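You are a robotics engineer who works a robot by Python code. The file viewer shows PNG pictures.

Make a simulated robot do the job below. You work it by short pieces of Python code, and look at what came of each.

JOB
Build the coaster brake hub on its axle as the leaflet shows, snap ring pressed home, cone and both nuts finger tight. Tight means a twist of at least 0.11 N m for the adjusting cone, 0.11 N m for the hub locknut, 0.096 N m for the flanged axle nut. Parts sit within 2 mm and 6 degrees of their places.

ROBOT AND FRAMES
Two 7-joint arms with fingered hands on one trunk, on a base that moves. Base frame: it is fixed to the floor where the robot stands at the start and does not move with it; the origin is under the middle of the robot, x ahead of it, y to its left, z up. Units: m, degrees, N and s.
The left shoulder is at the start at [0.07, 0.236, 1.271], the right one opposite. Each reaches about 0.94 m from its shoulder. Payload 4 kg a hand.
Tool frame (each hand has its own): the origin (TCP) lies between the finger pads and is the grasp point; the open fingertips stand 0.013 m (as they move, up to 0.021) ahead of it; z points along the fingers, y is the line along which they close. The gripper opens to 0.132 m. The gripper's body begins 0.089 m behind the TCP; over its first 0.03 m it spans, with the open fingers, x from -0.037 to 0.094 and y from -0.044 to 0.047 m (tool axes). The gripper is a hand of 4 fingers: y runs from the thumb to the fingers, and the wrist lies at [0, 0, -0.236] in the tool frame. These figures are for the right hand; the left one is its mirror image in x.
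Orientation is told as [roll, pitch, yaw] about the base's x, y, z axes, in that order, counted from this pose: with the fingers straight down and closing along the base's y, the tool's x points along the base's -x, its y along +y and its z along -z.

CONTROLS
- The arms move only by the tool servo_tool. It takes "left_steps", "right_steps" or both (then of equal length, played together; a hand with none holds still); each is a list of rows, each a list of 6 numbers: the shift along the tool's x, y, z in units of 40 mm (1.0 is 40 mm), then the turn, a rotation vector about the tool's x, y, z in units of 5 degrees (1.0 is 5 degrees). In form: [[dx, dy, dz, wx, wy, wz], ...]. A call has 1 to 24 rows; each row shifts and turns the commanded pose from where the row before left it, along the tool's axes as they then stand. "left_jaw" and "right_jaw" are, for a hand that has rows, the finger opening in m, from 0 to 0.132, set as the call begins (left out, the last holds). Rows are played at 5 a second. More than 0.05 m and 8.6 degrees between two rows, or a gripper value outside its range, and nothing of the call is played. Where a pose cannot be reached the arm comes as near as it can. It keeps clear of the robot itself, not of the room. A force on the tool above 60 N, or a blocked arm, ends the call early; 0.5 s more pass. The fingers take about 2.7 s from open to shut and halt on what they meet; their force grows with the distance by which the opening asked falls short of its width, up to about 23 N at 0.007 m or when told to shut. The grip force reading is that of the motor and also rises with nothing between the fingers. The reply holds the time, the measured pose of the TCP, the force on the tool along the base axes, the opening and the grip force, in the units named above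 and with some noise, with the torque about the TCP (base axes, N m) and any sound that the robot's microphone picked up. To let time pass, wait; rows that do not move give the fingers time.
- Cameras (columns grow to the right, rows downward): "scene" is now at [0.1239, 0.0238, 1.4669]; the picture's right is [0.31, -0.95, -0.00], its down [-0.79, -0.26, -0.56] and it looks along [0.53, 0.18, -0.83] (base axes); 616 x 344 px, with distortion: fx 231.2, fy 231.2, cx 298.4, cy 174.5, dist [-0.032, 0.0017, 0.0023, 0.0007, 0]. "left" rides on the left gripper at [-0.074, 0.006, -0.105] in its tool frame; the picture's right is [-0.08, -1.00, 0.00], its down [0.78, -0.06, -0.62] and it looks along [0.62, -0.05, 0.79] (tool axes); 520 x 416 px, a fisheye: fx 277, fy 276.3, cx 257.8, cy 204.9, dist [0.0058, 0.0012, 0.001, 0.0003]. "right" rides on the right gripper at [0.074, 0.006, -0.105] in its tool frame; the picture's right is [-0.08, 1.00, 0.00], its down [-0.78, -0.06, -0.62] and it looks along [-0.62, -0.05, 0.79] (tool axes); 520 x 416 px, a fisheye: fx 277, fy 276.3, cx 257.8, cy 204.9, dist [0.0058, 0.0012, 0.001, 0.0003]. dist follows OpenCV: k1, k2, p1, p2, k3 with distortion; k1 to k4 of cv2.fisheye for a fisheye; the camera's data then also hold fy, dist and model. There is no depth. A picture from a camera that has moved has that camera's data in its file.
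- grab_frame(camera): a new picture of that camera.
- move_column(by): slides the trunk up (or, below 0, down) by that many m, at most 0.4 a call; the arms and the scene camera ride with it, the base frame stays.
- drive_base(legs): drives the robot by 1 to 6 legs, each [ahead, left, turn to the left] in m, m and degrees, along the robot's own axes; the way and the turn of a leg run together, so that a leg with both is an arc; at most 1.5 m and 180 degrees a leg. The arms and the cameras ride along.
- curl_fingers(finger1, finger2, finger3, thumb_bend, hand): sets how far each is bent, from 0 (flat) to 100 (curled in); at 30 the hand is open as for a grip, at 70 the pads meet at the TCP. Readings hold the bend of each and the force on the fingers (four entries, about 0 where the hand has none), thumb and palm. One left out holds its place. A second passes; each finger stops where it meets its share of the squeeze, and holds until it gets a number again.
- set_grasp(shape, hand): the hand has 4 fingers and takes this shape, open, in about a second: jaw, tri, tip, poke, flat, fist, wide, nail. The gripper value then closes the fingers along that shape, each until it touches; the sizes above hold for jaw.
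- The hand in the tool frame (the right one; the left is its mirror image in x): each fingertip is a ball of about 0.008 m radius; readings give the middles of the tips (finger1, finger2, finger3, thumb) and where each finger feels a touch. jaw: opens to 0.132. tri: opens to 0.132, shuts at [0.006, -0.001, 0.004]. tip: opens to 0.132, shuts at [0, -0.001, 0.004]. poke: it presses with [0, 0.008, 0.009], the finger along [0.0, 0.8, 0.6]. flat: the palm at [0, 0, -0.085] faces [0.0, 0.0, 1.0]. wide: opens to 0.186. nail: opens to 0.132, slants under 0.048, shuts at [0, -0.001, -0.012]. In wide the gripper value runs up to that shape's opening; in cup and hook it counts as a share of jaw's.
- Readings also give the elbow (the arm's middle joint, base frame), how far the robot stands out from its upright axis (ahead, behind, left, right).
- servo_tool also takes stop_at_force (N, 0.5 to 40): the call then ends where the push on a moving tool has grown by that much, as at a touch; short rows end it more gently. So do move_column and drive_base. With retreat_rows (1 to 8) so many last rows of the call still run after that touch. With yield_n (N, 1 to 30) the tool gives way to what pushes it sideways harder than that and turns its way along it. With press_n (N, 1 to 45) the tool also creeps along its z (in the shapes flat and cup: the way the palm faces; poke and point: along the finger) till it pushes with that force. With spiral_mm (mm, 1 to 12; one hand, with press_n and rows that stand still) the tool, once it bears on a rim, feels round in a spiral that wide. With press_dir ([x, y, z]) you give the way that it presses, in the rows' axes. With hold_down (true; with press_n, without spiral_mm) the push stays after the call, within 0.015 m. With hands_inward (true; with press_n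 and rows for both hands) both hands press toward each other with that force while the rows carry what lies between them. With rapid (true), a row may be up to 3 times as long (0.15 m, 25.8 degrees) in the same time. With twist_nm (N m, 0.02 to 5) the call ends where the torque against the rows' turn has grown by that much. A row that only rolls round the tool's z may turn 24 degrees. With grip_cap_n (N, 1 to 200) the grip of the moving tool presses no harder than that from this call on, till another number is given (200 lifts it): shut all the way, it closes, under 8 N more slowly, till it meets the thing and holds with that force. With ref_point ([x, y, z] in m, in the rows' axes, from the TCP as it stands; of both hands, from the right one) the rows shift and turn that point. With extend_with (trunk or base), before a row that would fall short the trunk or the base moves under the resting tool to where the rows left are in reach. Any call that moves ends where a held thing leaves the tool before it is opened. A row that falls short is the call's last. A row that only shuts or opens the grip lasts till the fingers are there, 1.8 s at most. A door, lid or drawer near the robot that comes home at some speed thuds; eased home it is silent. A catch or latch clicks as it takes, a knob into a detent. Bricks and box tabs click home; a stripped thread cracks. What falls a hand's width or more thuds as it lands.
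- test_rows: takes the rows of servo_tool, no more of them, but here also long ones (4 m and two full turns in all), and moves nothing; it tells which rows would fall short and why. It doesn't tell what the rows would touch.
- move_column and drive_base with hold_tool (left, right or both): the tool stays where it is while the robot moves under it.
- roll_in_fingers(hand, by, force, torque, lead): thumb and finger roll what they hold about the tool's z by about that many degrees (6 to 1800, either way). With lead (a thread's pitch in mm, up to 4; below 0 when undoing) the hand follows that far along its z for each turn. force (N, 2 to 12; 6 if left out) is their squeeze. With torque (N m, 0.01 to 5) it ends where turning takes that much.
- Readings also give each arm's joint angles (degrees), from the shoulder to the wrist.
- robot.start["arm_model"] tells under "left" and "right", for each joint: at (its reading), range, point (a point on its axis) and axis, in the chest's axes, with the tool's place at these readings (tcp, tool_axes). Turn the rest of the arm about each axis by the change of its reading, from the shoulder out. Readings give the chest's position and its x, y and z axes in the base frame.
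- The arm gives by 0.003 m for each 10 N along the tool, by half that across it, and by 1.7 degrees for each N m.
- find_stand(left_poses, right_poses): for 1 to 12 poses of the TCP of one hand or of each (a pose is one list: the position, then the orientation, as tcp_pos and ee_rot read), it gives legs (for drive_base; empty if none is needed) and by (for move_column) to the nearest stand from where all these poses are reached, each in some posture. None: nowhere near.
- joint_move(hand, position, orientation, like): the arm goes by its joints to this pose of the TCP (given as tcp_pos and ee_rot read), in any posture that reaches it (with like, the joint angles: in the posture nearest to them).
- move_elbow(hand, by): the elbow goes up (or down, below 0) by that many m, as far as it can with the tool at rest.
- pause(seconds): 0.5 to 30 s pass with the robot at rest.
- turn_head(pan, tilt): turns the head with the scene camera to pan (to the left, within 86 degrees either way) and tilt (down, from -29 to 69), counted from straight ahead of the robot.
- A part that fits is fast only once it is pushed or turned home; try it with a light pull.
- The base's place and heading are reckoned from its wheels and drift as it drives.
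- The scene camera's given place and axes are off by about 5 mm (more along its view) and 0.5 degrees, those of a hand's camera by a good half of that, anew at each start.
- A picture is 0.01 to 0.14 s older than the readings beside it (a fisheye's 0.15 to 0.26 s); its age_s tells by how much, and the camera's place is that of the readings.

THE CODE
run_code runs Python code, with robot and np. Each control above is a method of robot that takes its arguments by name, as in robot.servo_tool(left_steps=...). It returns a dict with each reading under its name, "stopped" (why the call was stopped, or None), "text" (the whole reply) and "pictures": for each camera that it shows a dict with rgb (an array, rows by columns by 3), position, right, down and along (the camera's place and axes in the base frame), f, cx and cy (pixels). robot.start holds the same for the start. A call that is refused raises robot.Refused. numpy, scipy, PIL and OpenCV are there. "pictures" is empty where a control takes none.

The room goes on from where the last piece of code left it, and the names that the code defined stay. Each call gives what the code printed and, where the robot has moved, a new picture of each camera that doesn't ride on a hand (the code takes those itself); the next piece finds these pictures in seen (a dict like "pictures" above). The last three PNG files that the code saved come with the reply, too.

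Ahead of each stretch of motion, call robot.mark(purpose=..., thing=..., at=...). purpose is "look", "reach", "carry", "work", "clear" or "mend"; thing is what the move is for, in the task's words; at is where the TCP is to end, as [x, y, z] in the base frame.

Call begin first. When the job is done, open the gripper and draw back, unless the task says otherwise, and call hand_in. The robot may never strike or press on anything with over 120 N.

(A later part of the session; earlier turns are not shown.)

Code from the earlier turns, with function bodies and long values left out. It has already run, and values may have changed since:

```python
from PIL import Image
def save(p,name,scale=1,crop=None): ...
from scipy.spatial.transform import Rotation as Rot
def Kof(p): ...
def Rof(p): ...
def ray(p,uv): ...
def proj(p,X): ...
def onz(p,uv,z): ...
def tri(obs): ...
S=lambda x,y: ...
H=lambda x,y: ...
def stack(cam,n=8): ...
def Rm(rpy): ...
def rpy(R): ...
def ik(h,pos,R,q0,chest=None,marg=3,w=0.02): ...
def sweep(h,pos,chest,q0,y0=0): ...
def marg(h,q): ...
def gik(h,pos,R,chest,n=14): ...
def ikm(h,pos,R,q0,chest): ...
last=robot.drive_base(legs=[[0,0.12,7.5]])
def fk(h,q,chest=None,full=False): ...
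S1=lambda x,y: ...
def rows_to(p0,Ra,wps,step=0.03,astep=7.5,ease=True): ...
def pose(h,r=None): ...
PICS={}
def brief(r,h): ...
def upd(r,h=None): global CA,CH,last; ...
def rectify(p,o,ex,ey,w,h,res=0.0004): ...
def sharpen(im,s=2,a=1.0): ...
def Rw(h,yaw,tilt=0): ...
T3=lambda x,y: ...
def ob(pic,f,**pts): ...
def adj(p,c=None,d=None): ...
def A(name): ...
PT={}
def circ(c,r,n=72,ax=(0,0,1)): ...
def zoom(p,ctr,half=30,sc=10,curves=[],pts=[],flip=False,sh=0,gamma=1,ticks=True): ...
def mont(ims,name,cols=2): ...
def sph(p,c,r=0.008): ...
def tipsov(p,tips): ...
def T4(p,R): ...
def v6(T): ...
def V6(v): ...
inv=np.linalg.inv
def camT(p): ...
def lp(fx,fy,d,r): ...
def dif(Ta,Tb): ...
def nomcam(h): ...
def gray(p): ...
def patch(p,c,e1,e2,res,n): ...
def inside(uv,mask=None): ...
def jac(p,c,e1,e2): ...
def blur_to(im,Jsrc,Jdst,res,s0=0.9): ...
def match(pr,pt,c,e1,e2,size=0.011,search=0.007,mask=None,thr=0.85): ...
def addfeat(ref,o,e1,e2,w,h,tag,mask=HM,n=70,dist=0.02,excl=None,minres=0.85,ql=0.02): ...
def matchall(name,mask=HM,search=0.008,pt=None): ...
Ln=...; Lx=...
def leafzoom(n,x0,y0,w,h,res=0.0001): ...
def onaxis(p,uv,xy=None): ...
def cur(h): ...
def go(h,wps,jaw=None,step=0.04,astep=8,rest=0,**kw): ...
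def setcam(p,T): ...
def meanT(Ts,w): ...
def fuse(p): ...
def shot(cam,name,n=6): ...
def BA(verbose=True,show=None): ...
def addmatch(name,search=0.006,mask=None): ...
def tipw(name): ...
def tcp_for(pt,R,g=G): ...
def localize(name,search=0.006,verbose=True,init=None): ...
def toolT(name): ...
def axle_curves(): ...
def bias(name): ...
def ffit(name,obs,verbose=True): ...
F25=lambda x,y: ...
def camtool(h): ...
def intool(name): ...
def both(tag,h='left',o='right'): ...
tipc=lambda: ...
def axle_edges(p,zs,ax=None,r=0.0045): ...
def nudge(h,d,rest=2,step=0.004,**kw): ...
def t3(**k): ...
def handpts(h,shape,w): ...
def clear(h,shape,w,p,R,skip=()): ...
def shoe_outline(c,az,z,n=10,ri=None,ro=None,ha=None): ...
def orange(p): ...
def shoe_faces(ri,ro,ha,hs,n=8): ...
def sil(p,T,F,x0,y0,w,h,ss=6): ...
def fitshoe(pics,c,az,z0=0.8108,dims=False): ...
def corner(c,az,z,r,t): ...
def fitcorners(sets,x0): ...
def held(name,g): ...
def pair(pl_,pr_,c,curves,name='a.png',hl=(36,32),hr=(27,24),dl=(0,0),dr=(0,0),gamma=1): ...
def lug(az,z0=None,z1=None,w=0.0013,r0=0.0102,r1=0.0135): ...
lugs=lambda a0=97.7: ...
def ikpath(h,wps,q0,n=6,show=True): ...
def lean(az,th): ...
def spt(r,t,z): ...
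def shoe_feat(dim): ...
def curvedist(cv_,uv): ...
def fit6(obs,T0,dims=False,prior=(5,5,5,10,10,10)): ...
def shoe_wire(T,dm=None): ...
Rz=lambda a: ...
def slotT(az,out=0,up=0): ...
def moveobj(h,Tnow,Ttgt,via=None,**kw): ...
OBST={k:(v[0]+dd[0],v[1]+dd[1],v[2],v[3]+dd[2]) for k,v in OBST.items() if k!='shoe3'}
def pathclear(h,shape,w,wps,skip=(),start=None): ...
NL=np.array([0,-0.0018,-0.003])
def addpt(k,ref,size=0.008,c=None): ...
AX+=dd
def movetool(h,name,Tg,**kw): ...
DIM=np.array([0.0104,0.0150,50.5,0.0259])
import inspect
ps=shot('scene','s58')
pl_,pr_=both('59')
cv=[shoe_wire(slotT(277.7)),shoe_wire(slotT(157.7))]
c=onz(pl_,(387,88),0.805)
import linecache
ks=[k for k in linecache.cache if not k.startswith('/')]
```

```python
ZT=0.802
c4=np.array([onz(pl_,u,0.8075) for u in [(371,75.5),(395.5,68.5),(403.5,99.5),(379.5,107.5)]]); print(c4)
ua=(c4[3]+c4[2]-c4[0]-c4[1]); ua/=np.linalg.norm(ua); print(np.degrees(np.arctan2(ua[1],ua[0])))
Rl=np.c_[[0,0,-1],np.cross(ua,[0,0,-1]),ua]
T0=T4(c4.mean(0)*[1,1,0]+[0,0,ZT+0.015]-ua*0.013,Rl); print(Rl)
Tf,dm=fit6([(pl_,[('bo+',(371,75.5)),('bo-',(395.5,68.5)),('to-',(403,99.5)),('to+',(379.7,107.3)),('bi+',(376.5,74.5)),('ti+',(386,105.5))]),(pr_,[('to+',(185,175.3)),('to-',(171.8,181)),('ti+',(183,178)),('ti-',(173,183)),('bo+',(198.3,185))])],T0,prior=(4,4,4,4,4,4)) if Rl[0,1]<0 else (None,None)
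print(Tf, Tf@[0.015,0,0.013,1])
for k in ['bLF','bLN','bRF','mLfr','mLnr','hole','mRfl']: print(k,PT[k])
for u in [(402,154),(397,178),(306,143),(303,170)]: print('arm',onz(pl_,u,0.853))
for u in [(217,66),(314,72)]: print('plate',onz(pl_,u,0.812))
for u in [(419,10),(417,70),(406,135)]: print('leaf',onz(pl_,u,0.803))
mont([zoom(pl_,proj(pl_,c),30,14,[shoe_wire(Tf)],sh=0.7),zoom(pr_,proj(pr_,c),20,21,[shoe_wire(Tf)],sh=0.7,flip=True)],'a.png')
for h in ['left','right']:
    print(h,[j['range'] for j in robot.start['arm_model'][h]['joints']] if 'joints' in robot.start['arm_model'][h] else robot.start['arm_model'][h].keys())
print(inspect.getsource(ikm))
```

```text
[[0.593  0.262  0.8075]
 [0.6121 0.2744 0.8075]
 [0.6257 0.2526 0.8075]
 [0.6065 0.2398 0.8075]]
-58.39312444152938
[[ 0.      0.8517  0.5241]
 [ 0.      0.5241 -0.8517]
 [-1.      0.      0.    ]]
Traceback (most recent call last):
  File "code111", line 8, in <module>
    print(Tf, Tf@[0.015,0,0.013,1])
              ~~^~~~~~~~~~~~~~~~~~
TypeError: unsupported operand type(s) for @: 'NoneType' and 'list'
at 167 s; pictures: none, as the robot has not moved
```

```python
Tf,dm=fit6([(pl_,[('bo-',(371,75.5)),('bo+',(395.5,68.5)),('to+',(403,99.5)),('to-',(379.7,107.3)),('bi-',(376.5,74.5)),('ti-',(386,105.5))]),(pr_,[('to-',(185,175.3)),('to+',(171.8,181)),('ti-',(183,178)),('ti+',(173,183)),('bo-',(198.3,185))])],T0,prior=(4,4,4,4,4,4))
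print(Tf, Tf@[0.015,0,0.013,1])
for k in ['bLF','bLN','bRF','mLfr','mLnr','hole','mRfl']: print(k,PT[k])
for u in [(402,154),(397,178),(306,143),(303,170)]: print('arm',onz(pl_,u,0.853))
for u in [(217,66),(314,72)]: print('plate',onz(pl_,u,0.812))
for u in [(419,10),(417,70),(406,135)]: print('leaf',onz(pl_,u,0.803))
mont([zoom(pl_,proj(pl_,c),30,14,[shoe_wire(Tf)],sh=0.7),zoom(pr_,proj(pr_,c),20,21,[shoe_wire(Tf)],sh=0.7,flip=True)],'a.png')
print(robot.start['arm_model']['right'])
```

```text
fit [ 0.89  0.55  0.1  -1.12  0.6  -0.83] rms px 0.38 sd [0.47 0.31 0.19 0.72 1.52 1.45]
[[-0.0178  0.8411  0.5406  0.603 ]
 [ 0.0012  0.5407 -0.8412  0.2683]
 [-0.9998 -0.0143 -0.0107  0.8162]
 [ 0.      0.      0.      1.    ]] [0.6098 0.2574 0.8011 1.    ]
bLF [0.5405 0.241  0.8151]
bLN [0.4916 0.2341 0.8132]
bRF [0.5531 0.1516 0.8137]
mLfr [0.6143 0.2911 0.8098]
mLnr [0.4167 0.2647 0.8079]
hole [0.6055 0.2046 0.8529]
mRfl [0.6372 0.1237 0.8087]
arm [0.6101 0.2134 0.853 ]
arm [0.6123 0.1969 0.853 ]
arm [0.5453 0.2049 0.853 ]
arm [0.5476 0.1883 0.853 ]
plate [0.4806 0.2417 0.812 ]
plate [0.5483 0.2513 0.812 ]
leaf [0.6255 0.3343 0.803 ]
leaf [0.6344 0.2815 0.803 ]
leaf [0.6399 0.2252 0.803 ]
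{'at': [132.25, 27.2, -96.15, 118.43, -83.64, 39.22, 91.44], 'range': [[-66.0, 170.0], [-23.0, 147.0], [-147.0, 147.0], [2.0, 144.0], [-84.0, 84.0], [-115.0, 115.0], [-172.0, 172.0]], 'point': [[0.0664, -0.163, 0.0004], [0.0664, -0.2363, 0.0003], [0.1349, -0.284, 0.0628], [0.3073, -0.3674, 0.2158], [0.3444, -0.088, 0.2119], [0.3943, -0.0867, 0.1513], [0.3946, -0.0867, 0.0963]], 'axis': [[0.0, -1.0, -0.0006], [0.6745, 0.0005, -0.7383], [0.6566, -0.4575, 0.5996], [-0.6345, 0.0947, 0.7671], [0.7716, 0.0187, 0.6359], [-0.0247, 0.9997, 0.0006], [0.0046, 0.0007, -1.0]], 'slides': [False, False, False, False, False, False, False], 'tcp': [0.3954, -0.0866, -0.085], 'tool_axes': [[-1.0, 0.0005, -0.0046], [0.0005, 1.0, 0.0007], [0.0046, 0.0007, -1.0]]}
at 167 s; pictures: a.png
```

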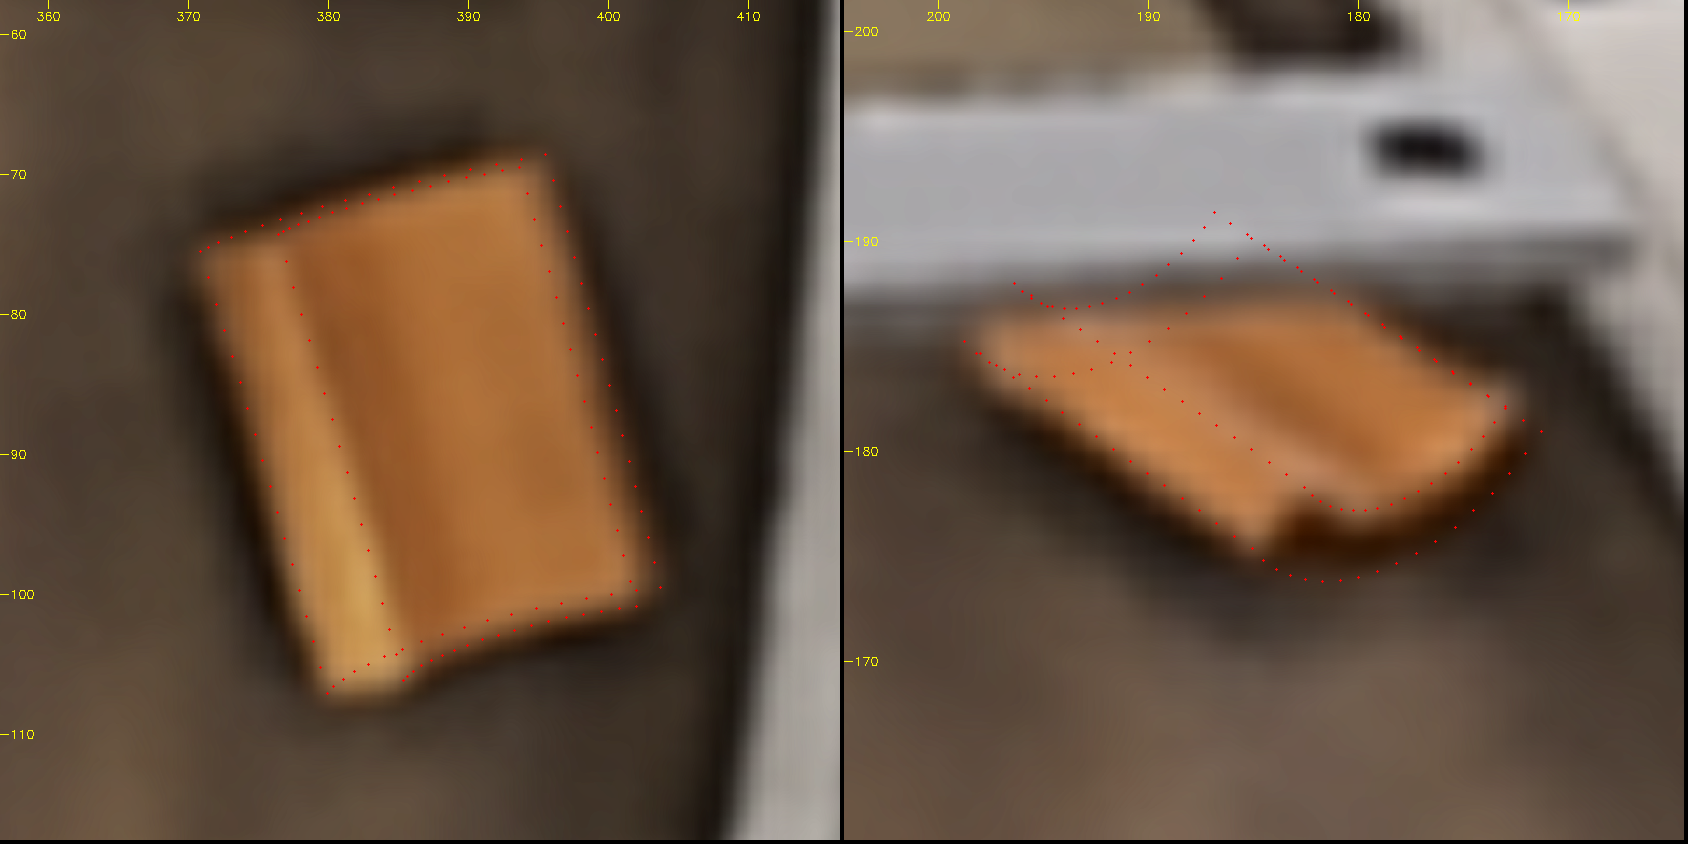

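```python
T=toolT('l59'); Hp=handpts('left','nail',0.0335); Xw=Hp[:,:3]@T[:3,:3].T+T[:3,3]
def sphs(p,X,rs):
    o=[]
    for x,r in zip(X,rs):
        v=x-p['position']; o.append(circ(x,r,24,ax=v/np.linalg.norm(v)))
    return np.concatenate(o)
idx=[0,4,9,14,15,19,24,29]
print(PICS['l59']['tips'],Hp[idx])
im1=zoom(pr_,(268,245),(100,45),9,[sphs(pr_,Xw[idx],Hp[idx,3])],flip=True,sh=0.7,gamma=0.7)
im2=zoom(pl_,(270,215),(150,60),6,[sphs(pl_,Xw[idx],Hp[idx,3])],flip=True,sh=0.7,gamma=0.7)
mont([im1,im2],'a.png',1)
```

```text
[[-0.0232  0.1036 -0.0129]
 [ 0.0001  0.0237 -0.0109]
 [ 0.023   0.1006 -0.0106]
 [ 0.0002 -0.0265 -0.0123]] [[ 0.      0.0248 -0.011   0.009 ]
 [ 0.      0.0488 -0.014   0.009 ]
 [ 0.      0.062  -0.042   0.009 ]
 [ 0.      0.035  -0.085   0.009 ]
 [ 0.     -0.0258 -0.012   0.0105]
 [ 0.     -0.0488 -0.016   0.0105]
 [ 0.     -0.0601 -0.04    0.0105]
 [ 0.     -0.03   -0.085   0.0105]]
at 167 s; pictures: a.png
```

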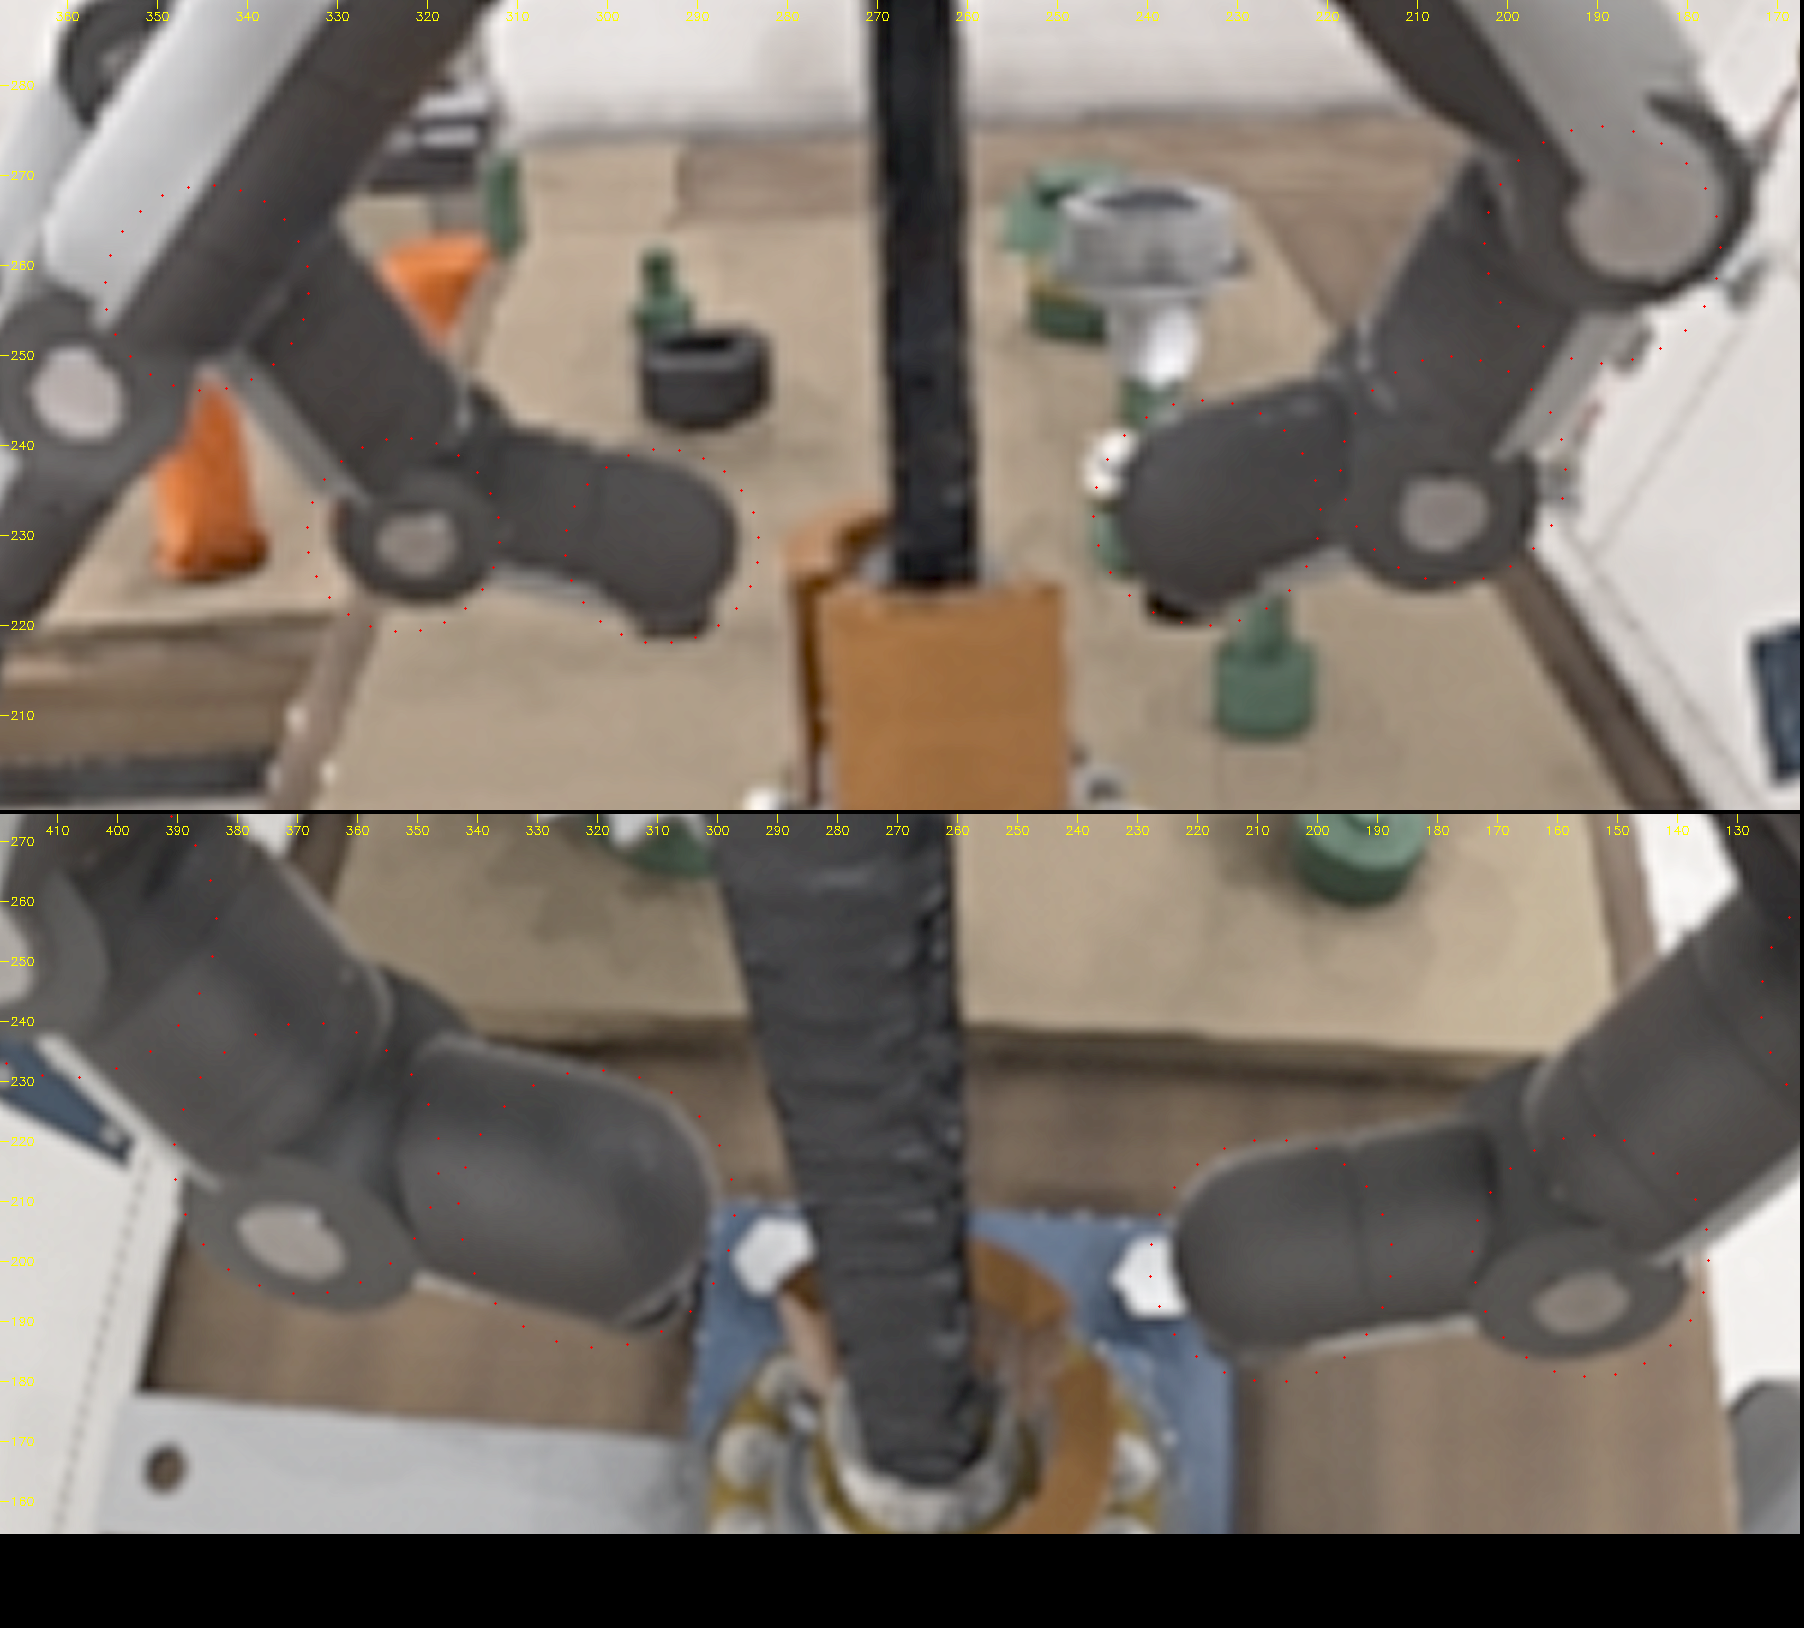

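```python
Ti=inv(toolT('l59'))
def onx(p,uv,x):
    d=Ti[:3,:3]@ray(p,uv); o=Ti[:3,:3]@p['position']+Ti[:3,3]; return (o+d*(x-o[0])/d[0]).round(4)
print('finger dip',onx(pl_,(156,193.7),-0.0082),onx(pr_,(321,229),0.0082))
print('thumb dip',onx(pl_,(371,203),-0.0095),onx(pr_,(207,232.3),0.0095))
print('thumb pip',onx(pl_,(419.5,249),-0.011),onx(pr_,(184.5,264.5),0.011))
print('spare dip',onx(pl_,(79,145),-0.0312),onx(pr_,(365,211),0.0312))
print('spare pip',onx(pl_,(65,189),-0.0325),onx(pr_,(358.8,246),0.0325))
for u in [(207.8,247.5),(227,209),(227,226)]: print(u,onz(pr_,u,0.808))
pk=np.array(OBST['pegTall'][:2])
mont([zoom(pr_,(227,216),16,24,[circ(np.r_[pk,0.808],0.0075,30),circ(np.r_[pk,0.822],0.0075,30),circ(np.r_[pk,0.832],0.004,20)],flip=True,sh=.7),zoom(pr_,(270,350),(70,60),6,flip=True,sh=.7)],'a.png')
```

```text
finger dip [-0.0082  0.0451 -0.0196] [ 0.0082  0.0455 -0.0188]
thumb dip [-0.0095 -0.0461 -0.0179] [ 0.0095 -0.0458 -0.0178]
thumb pip [-0.011  -0.0571 -0.0467] [ 0.011  -0.06   -0.0483]
spare dip [-0.0312  0.0753 -0.0212] [ 0.0312  0.0765 -0.0216]
spare pip [-0.0325  0.0613 -0.0521] [ 0.0325  0.0634 -0.0527]
(207.8, 247.5) [0.6041 0.4959 0.808 ]
(227, 209) [0.5597 0.325  0.808 ]
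(227, 226) [0.5617 0.3866 0.808 ]
at 167 s; pictures: a.png
```

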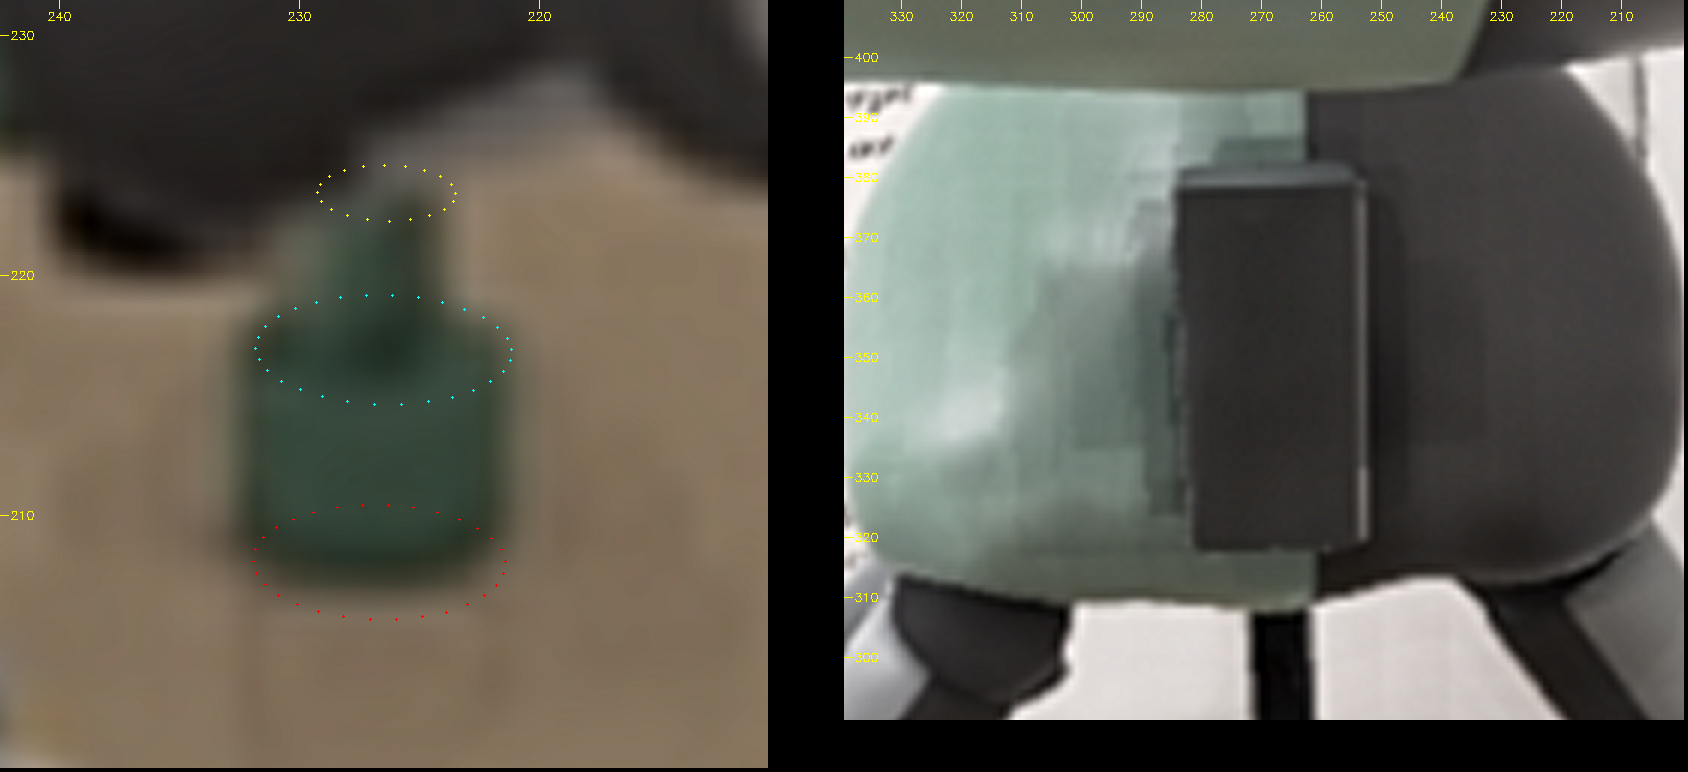

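```python
_hp_old=handpts
def handpts(h,shape,w):
    if shape!='nail': return _hp_old(h,shape,w)
    sx=1 if h=='right' else -1; a=w/2; P_=[]
    def seg(ps,r):
        for p,q_ in zip(ps[:-1],ps[1:]):
            for s in np.linspace(0,1,6): P_.append(np.r_[np.array(p)*(1-s)+np.array(q_)*s,r])
    seg([(0,a+0.007,-0.011),(0,a+0.0285,-0.019)],0.0078); seg([(0,a+0.0285,-0.019),(0,a*0.6+0.047,-0.05),(0,0.035,-0.085)],0.0095)
    seg([(0,-a-0.010,-0.012),(0,-a-0.0293,-0.0178)],0.009); seg([(0,-a-0.0293,-0.0178),(0,-a*.6-0.0485,-0.0475),(0,-0.03,-0.085)],0.011)
    for x in (-0.023,0.023):
        seg([(x,0.103,-0.012),(x,0.076,-0.0214)],0.008); seg([(x,0.076,-0.0214),(x,0.062,-0.052),(x,0.035,-0.085)],0.0095)
    P_.append(np.r_[sx*0.076,0.006,-0.113,0.024])
    for z in (-0.125,-0.16,-0.2,-0.236,-0.29): P_.append(np.r_[0,0,z,0.046])
    return np.array(P_)
ZT=0.8015; Hd=Rz(7.7)
def boxd(X,c,half):
    d=np.abs((X-c)@Hd)-half; return np.linalg.norm(np.maximum(d,0),axis=1)+np.minimum(d.max(1),0)
def cyld(X,c,r,zt): 
    a=np.hypot(X[:,0]-c[0],X[:,1]-c[1])-r; b=X[:,2]-zt; return np.hypot(np.maximum(a,0),np.maximum(b,0))+np.minimum(np.maximum(a,b),0)
def clr2(h,w,p,R):
    Hp=handpts(h,'nail',w); X=Hp[:,:3]@R.T+p; r=Hp[:,3]
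    o=dict(table=X[6:,2]-ZT-r[6:],leaf=(X-PT['lBL'])@Ln-r,arm=boxd(X,np.array([0.570,0.1995,0.8515]),[0.042,0.0087,0.0018])-r,
      mat=boxd(X,np.r_[(PT['mLfr']+PT['mLnr'])[:2]/2,0.8045]+Hd@[0,0.15,0],[0.1,0.15,0.0035])-r,peg=np.minimum(cyld(X,pk,0.0078,0.822),cyld(X,pk,0.0037,0.8325))-r,
      ret=cyld(X,PT['retA'],0.0215,0.826)-r,axle=np.minimum(cyld(X,AX,0.005,0.9695),cyld(X,AX,0.016,0.895))-r)
    return {k:round(float(v.min())*1000,1) for k,v in o.items()}
SC=np.array([0.6098,0.2574,ZT])
def pickpose(h,az,ln,t,off,hh):
    R=Rm([0,0,az-90]); y=R[:,1]; lat=np.cross([0,0,1],y)   # lat: toward the robot
    R=Rot.from_rotvec(np.radians(t)*np.cross(y,[0,0,1])).as_matrix()@Rot.from_rotvec(np.radians(ln)*np.cross([0,0,1],lat)).as_matrix()@R
    return tcp_for(SC+lat*off+[0,0,hh],R,NL),R
for h,lns in (('left',(6,10,14)),('right',(0,))):
  for az in (117,120,123):
    for ln in lns:
        p,R=pickpose(h,az,ln,4,0.003,0.002); print(h,az,ln,clr2(h,0.033,p,R))
qL=np.array(last['left_joint angles']); qR=np.array(last['right_joint angles'])
p,R=pickpose('left',120,10,4,0.003,0.002); print(p,rpy(R)); ikpath('left',[cur('left'),(p+[0,0,0.12],R),(p,R)],qL)
p,R=pickpose('right',120,0,4,0.003,0.002); ikpath('right',[cur('right'),(p+[0,0,0.12],R),(p,R)],qR)
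for tl in (10,18,25): ikpath('right',[cur('right'),(np.array([0.53,0.2,1.0]),Rw('right',150,15)),(np.array([0.531,0.2,0.888]),Rw('right',210,tl))],qR)
```

```text
left 117 6 {'table': 0.2, 'leaf': 5.6, 'arm': 3.1, 'mat': 1.3, 'peg': -3.2, 'ret': 15.8, 'axle': 35.8}
left 117 10 {'table': 0.1, 'leaf': 7.7, 'arm': -0.6, 'mat': -0.3, 'peg': -2.8, 'ret': 15.8, 'axle': 25.0}
left 117 14 {'table': -0.0, 'leaf': 8.4, 'arm': -4.2, 'mat': -2.0, 'peg': -2.0, 'ret': 15.7, 'axle': 11.6}
left 120 6 {'table': 0.2, 'leaf': 4.9, 'arm': 5.5, 'mat': 1.3, 'peg': 0.8, 'ret': 14.1, 'axle': 36.0}
left 120 10 {'table': 0.1, 'leaf': 5.7, 'arm': 1.8, 'mat': -0.3, 'peg': 1.4, 'ret': 14.1, 'axle': 25.4}
left 120 14 {'table': -0.0, 'leaf': 6.4, 'arm': -2.0, 'mat': -2.0, 'peg': 2.2, 'ret': 14.2, 'axle': 12.0}
left 123 6 {'table': 0.2, 'leaf': 3.0, 'arm': 7.9, 'mat': 1.3, 'peg': 4.9, 'ret': 13.2, 'axle': 36.3}
left 123 10 {'table': 0.1, 'leaf': 3.7, 'arm': 4.2, 'mat': -0.3, 'peg': 5.7, 'ret': 13.4, 'axle': 26.1}
left 123 14 {'table': -0.0, 'leaf': 4.4, 'arm': 0.5, 'mat': -2.0, 'peg': 6.5, 'ret': 13.7, 'axle': 12.6}
right 117 0 {'table': 0.3, 'leaf': 5.7, 'arm': 8.7, 'mat': 1.6, 'peg': -2.9, 'ret': 15.9, 'axle': 1.6}
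right 120 0 {'table': 0.3, 'leaf': 3.7, 'arm': 11.1, 'mat': 1.9, 'peg': 0.3, 'ret': 14.0, 'axle': 0.4}
right 123 0 {'table': 0.3, 'leaf': 1.8, 'arm': 13.4, 'mat': 2.2, 'peg': 4.0, 'ret': 13.0, 'axle': -0.4}
[0.6067 0.2579 0.8007] [ 4.0615 -9.9754 29.2953]
   [0.607 0.258 0.921] [ 105.    1. -126.   72.  -65.   15.  -86.] 0.0 12 [0.37 0.39 1.34]
   [0.607 0.258 0.801] [  87.   -1. -122.   59.  -64.    3.  -94.] 0.0 12 [0.38 0.38 1.24]
   [0.606 0.258 0.921] [  99.  -12. -125.   48.  -63.   34.   43.] 0.0 11 [0.41 0.04 1.3 ]
   [0.606 0.258 0.801] [  83.  -19. -135.   31.  -56.   34.   40.] 0.2 4 [0.39 0.07 1.21]
   [0.53 0.2  1.  ] [ 113.    3. -123.   76.  -59.   44.  -74.] 0.0 24 [ 0.42 -0.06  1.39]
   [0.531 0.2   0.888] [ 101.   -8. -127.   66.  -66.   32. -136.] 0.0 15 [0.42 0.01 1.31]
   [0.53 0.2  1.  ] [ 113.    3. -123.   76.  -59.   44.  -74.] 0.0 24 [ 0.42 -0.06  1.39]
   [0.531 0.2   0.888] [  98.  -18. -137.   49.  -72.   48. -147.] 0.2 5 [0.4  0.06 1.29]
   [0.53 0.2  1.  ] [ 113.    3. -123.   76.  -59.   44.  -74.] 0.0 24 [ 0.42 -0.06  1.39]
   [0.531 0.2   0.888] [  96.  -23. -147.   43.  -71.   60. -149.] 11.0 0 [0.39 0.09 1.28]
at 167 s; pictures: none, as the robot has not moved
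```

```python
pp,Rp=pickpose('left',121.5,6.5,3,0.003,0.002); print(clr2('left',0.034,pp,Rp))
p0,R_=cur('left'); b=bias('l59'); print(b)
ph=pp+[0,0,0.022]-np.array([0.0003,0.0008,0.0])
wp=[(p0+[0,0,0.012],R_,0.006),(p0+[0,0,0.04],R_,0.02),(np.array([0.555,0.245,0.93]),Rw('left',62,-3),0.025),(ph+[-0.004,0.004,0.055],Rp,0.025),(ph+[0,0,0.012],Rp,0.02),(ph,Rp,0.006)]
def pclr(h,w,wps,start=None,fn=None):
    p,R=start or cur(h)
    for w_ in wps:
        p1,R1=np.array(w_[0]),w_[1]; rv=Rot.from_matrix(R1@R.T).as_rotvec()
        L=[(fn or clr2)(h,w,p*(1-s)+p1*s,Rot.from_rotvec(rv*s).as_matrix()@R) for s in np.linspace(.1,1,10)]
        m={k:min(l[k] for l in L) for k in L[0]}; print({k:v for k,v in m.items() if v<25}); p,R=p1,R1
pclr('left',0.034,wp); print(len(rows_to(p0,R_,wp,0.04,8)))
robot.mark(purpose='mend',thing='fallen brake shoe',at=list(map(float,pp)))
go('left',wp,rest=2)
pl_,pr_=both('60'); print(bias('l60'))
save(pl_['rgb'][::-1,::-1],'b.png',2.5)
mont([zoom(pl_,proj(pl_,SC+[0,0,0.005]),(48,42),9,[shoe_wire(Tf)],flip=True,sh=.7),zoom(pr_,proj(pr_,SC+[0,0,0.015]),(36,32),12,[shoe_wire(Tf)],flip=True,sh=.7)],'a.png')
```

```text
{'table': 0.6, 'leaf': 4.3, 'arm': 6.3, 'mat': -0.7, 'peg': 2.6, 'ret': 13.2, 'axle': 35.3}
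[0.0005 0.0022 0.0012]
{'axle': 5.2}
{'axle': 14.5}
{'axle': 3.0}
{}
{'leaf': 21.6, 'arm': 7.4, 'peg': 19.4}
{'table': 22.6, 'leaf': 15.6, 'arm': 7.8, 'mat': 21.3, 'peg': 11.4, 'ret': 19.3}
18
t=171.5 left pos=[0.6067, 0.2585, 0.8241] rot=[3.1, -6.5, 31.1] F=[0.7, 0.1, 0.5] M=[0.02, 0.01, -0.01] open=0.0335 grip=0.0 ff=[0.0, 0.0, 0.1, 0.1, 0.0, 0.0] || left joints allow a turn about the tool's z of: [90.0, -280.0]
   read-cmd [ 0.5  1.6  1.5  0.1  0.  -0. ]
l60 9 [ 0.29  0.94  0.18 -0.09  0.09 -0.1 ] +- [0.05 0.09 0.11 0.05 0.05 0.04] med 0.19
r60 21 [-0.11 -0.81  0.15  0.   -0.03  0.01] +- [0.2  0.24 0.18 0.07 0.05 0.08] med 0.03
[0.0004 0.0015 0.0007]
at 172 s; pictures: scene, b.png, a.png
```

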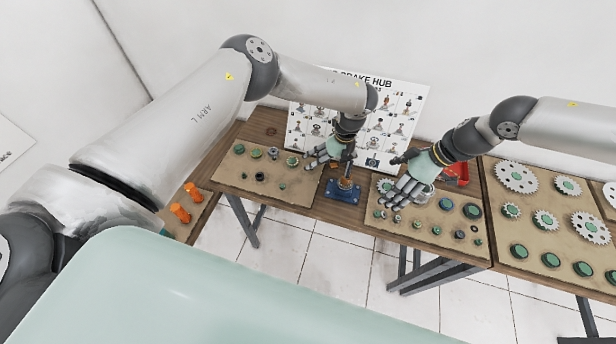

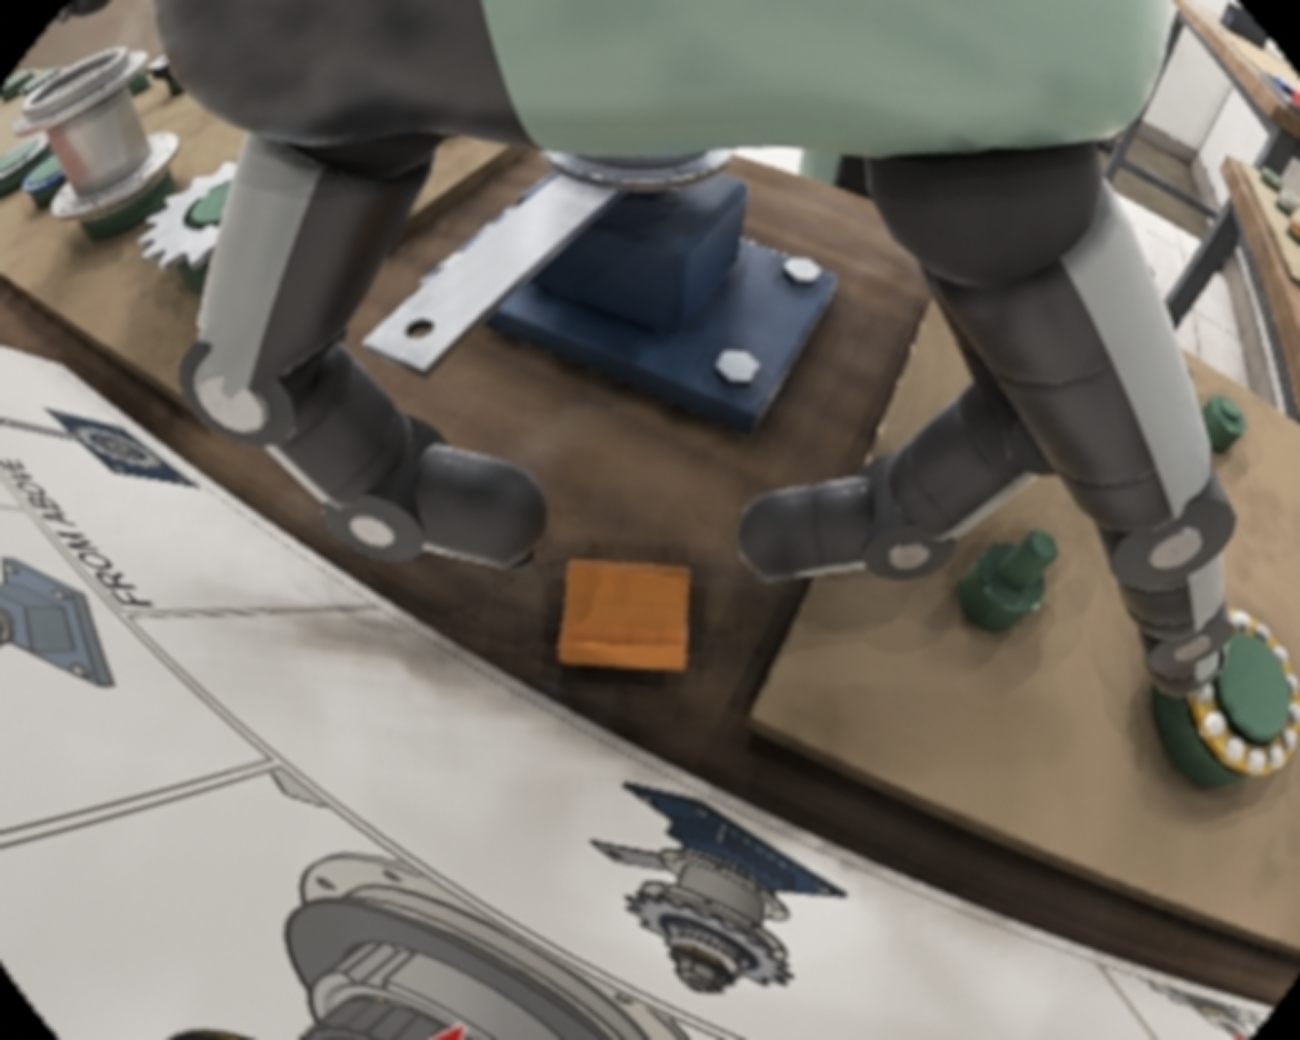

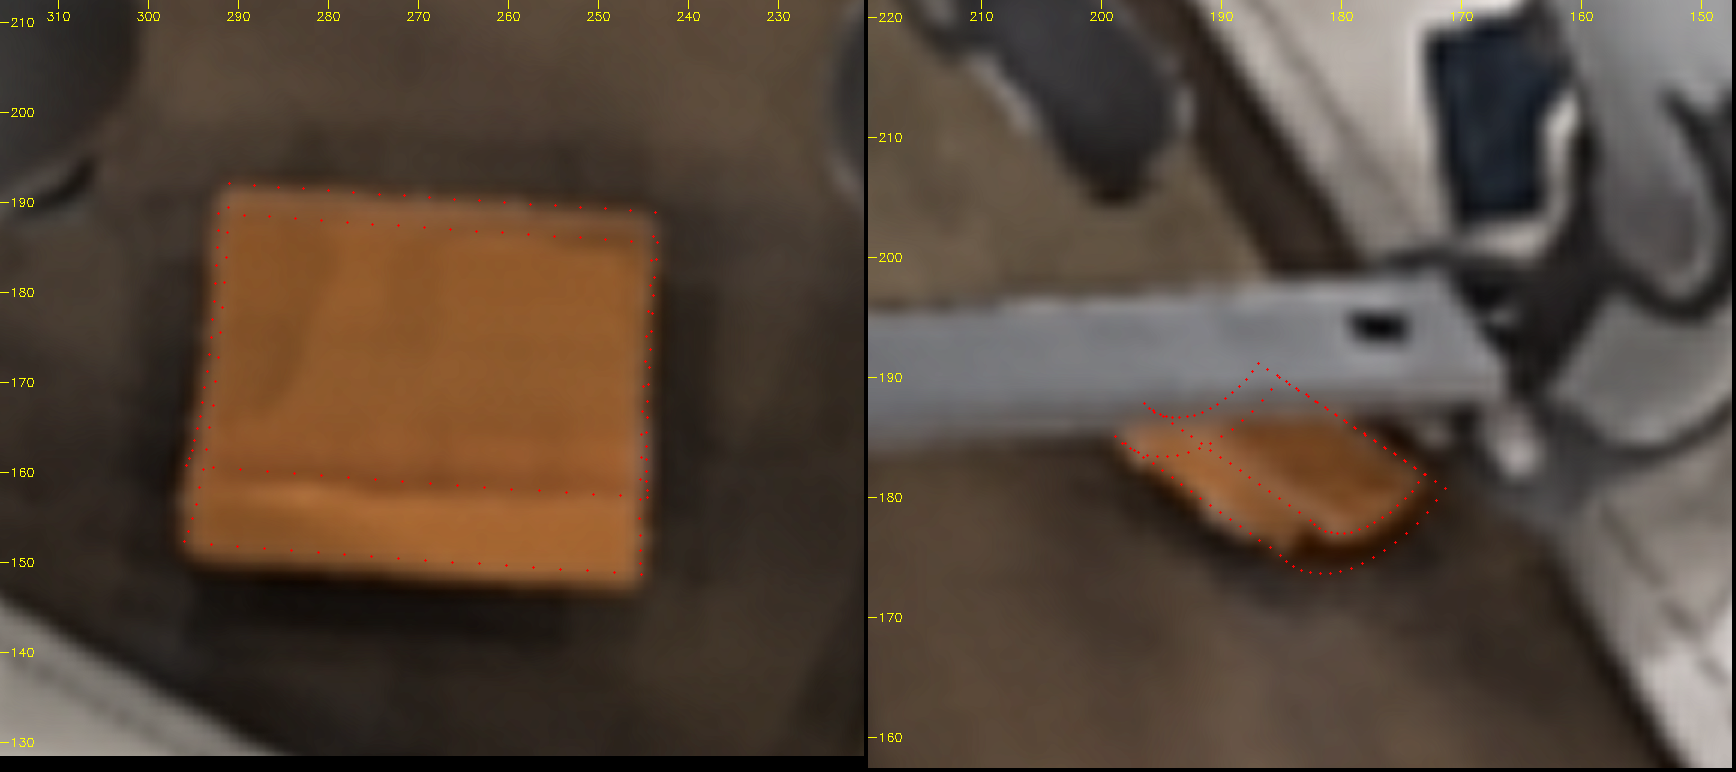

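```python
pp,Rp=pickpose('left',122,6.5,3,0.002,0.0015)
r=movetool('left','l60',T4(pp,Rp),via=[(0,0,0.006)],step=0.002,rest=2,stop_at_force=2)
print(r['stopped'],last.get('left_touch'),last.get('left_mean force'))
pl_,pr_=both('61'); print(dif(toolT('l61'),T4(pp,Rp)).round(1), held('l61',NL)-SC)
mont([zoom(pl_,proj(pl_,SC+[0,0,0.005]),(54,42),8,[shoe_wire(Tf)],flip=True,sh=.7,gamma=.8),zoom(pr_,proj(pr_,SC+[0,0,0.005]),(36,28),12,[shoe_wire(Tf)],flip=True,sh=.7,gamma=.7)],'a.png')
```

```text
t=173.7 left pos=[0.606, 0.258, 0.8009] rot=[3.2, -6.4, 31.4] F=[-0.4, 0.6, -0.5] M=[0.03, 0.01, -0.01] open=0.0335 grip=0.0 ff=[0.0, 0.0, 0.0, 0.0, 0.1, 0.0] STOPPED: stopped in row 7 (left hand): the force on the tool changed by as much as was asked; the commanded pose now lies on the row's line, as far along as the tool got || left joints allow a turn about the tool's z of: [90.0, -290.0] | stopped in row 7 (left hand): the force on the tool changed by as much as was asked; the commanded pose now lies on the row's line, as far along as the tool got
stopped in row 7 (left hand): the force on the tool changed by as much as was asked; the commanded pose now lies on the row's line, as far along as the tool got None [0.19, 0.09, 1.82]
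l61 5 [ 0.23 -0.85 -0.39  0.06 -0.1   0.24] +- [0.16 0.09 0.26 0.23 0.1  0.08] med 0.20
r61 21 [ 0.08 -0.69 -0.06 -0.03 -0.01  0.01] +- [0.2  0.24 0.18 0.07 0.05 0.08] med 0.05
[-0.8 -1.7  0.5  0.2  0.1  0. ] [-0.0025 -0.0028  0.002 ]
at 174 s; pictures: scene, a.png
```

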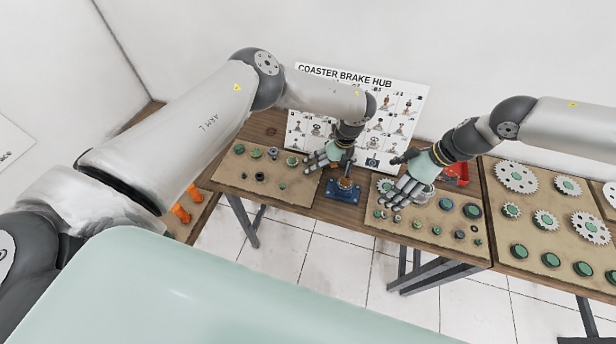

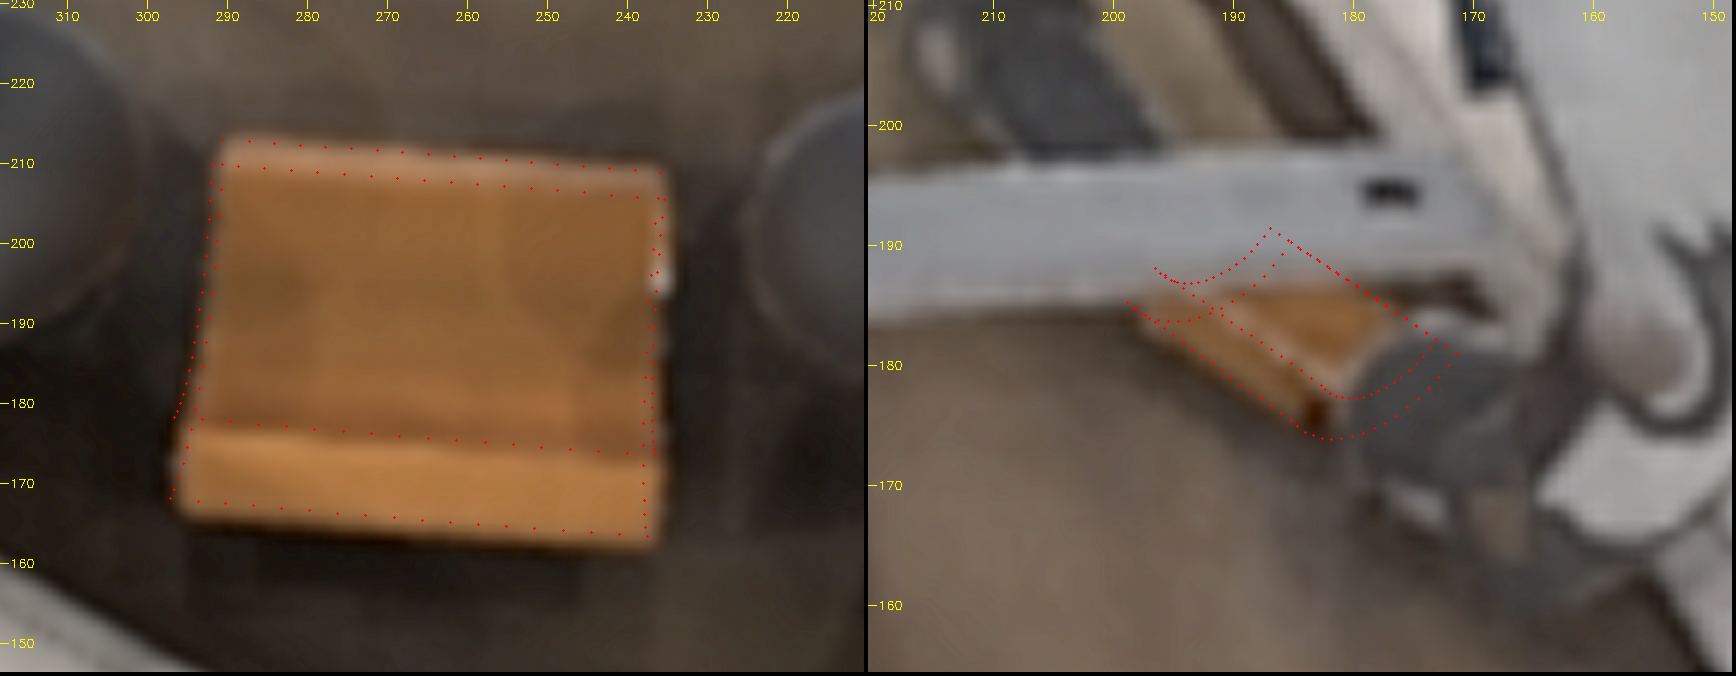

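```python
r=go('left',[],rest=5,jaw=0,grip_cap_n=5); print(last['left_fingertips'],last.get('left_touch'),last.get('left_mean force'))
q=shot('left','l62')
ok=last['left_finger forces'][1]>1.5 and last['left_opening']>0.012
if ok:
    nudge('left',[0,0,0.02],rest=1,step=0.005); print(last['left_fingertips'],last.get('left_touch'))
q2=shot('left','l63')
mont([zoom(x,(265,192),(54,40),8,flip=True,sh=.7,gamma=0.8) for x in (q,q2)],'a.png',2)
```

```text
t=175.7 left pos=[0.607, 0.2583, 0.8019] rot=[3.8, -6.4, 31.5] F=[-1.3, 2.2, 3.5] M=[0.38, 0.27, 0.04] open=0.0183 grip=5.5 ff=[2.1, 4.5, 2.4, 0.0, 4.5, 0.0] || left joints allow a turn about the tool's z of: [90.0, -290.0]
   read-cmd [1.  0.3 1.  0.5 0.3 0.2]
[[-0.0227, 0.0939, -0.0034], [0.0005, 0.0158, -0.011], [0.0237, 0.0995, -0.0086], [0.0001, -0.0207, -0.0113]] [[-0.0224, 0.0917, 0.0017], [0.0012, 0.0109, -0.0031], [0.0238, 0.0983, -0.0021], [0.004, -0.0148, -0.0024]] [-0.33, 0.37, 1.27]
t=177.2 left pos=[0.6066, 0.2576, 0.8213] rot=[3.2, -6.4, 31.5] F=[0.0, -0.3, -0.3] M=[-0.01, -0.01, -0.02] open=0.0178 grip=5.1 ff=[0.0, 4.6, 0.0, 0.1, 4.4, 0.0] || left joints allow a turn about the tool's z of: [90.0, -280.0]
   read-cmd [ 0.6 -0.4  0.4 -0.   0.   0.1]
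[[-0.0233, 0.087, 0.0002], [0.0005, 0.0158, -0.011], [0.0227, 0.0856, -0.0012], [0.0001, -0.0207, -0.0113]] [None, [0.0019, 0.0112, -0.0029], None, [0.0038, -0.0155, -0.0034]]
at 177 s; pictures: scene, a.png
```

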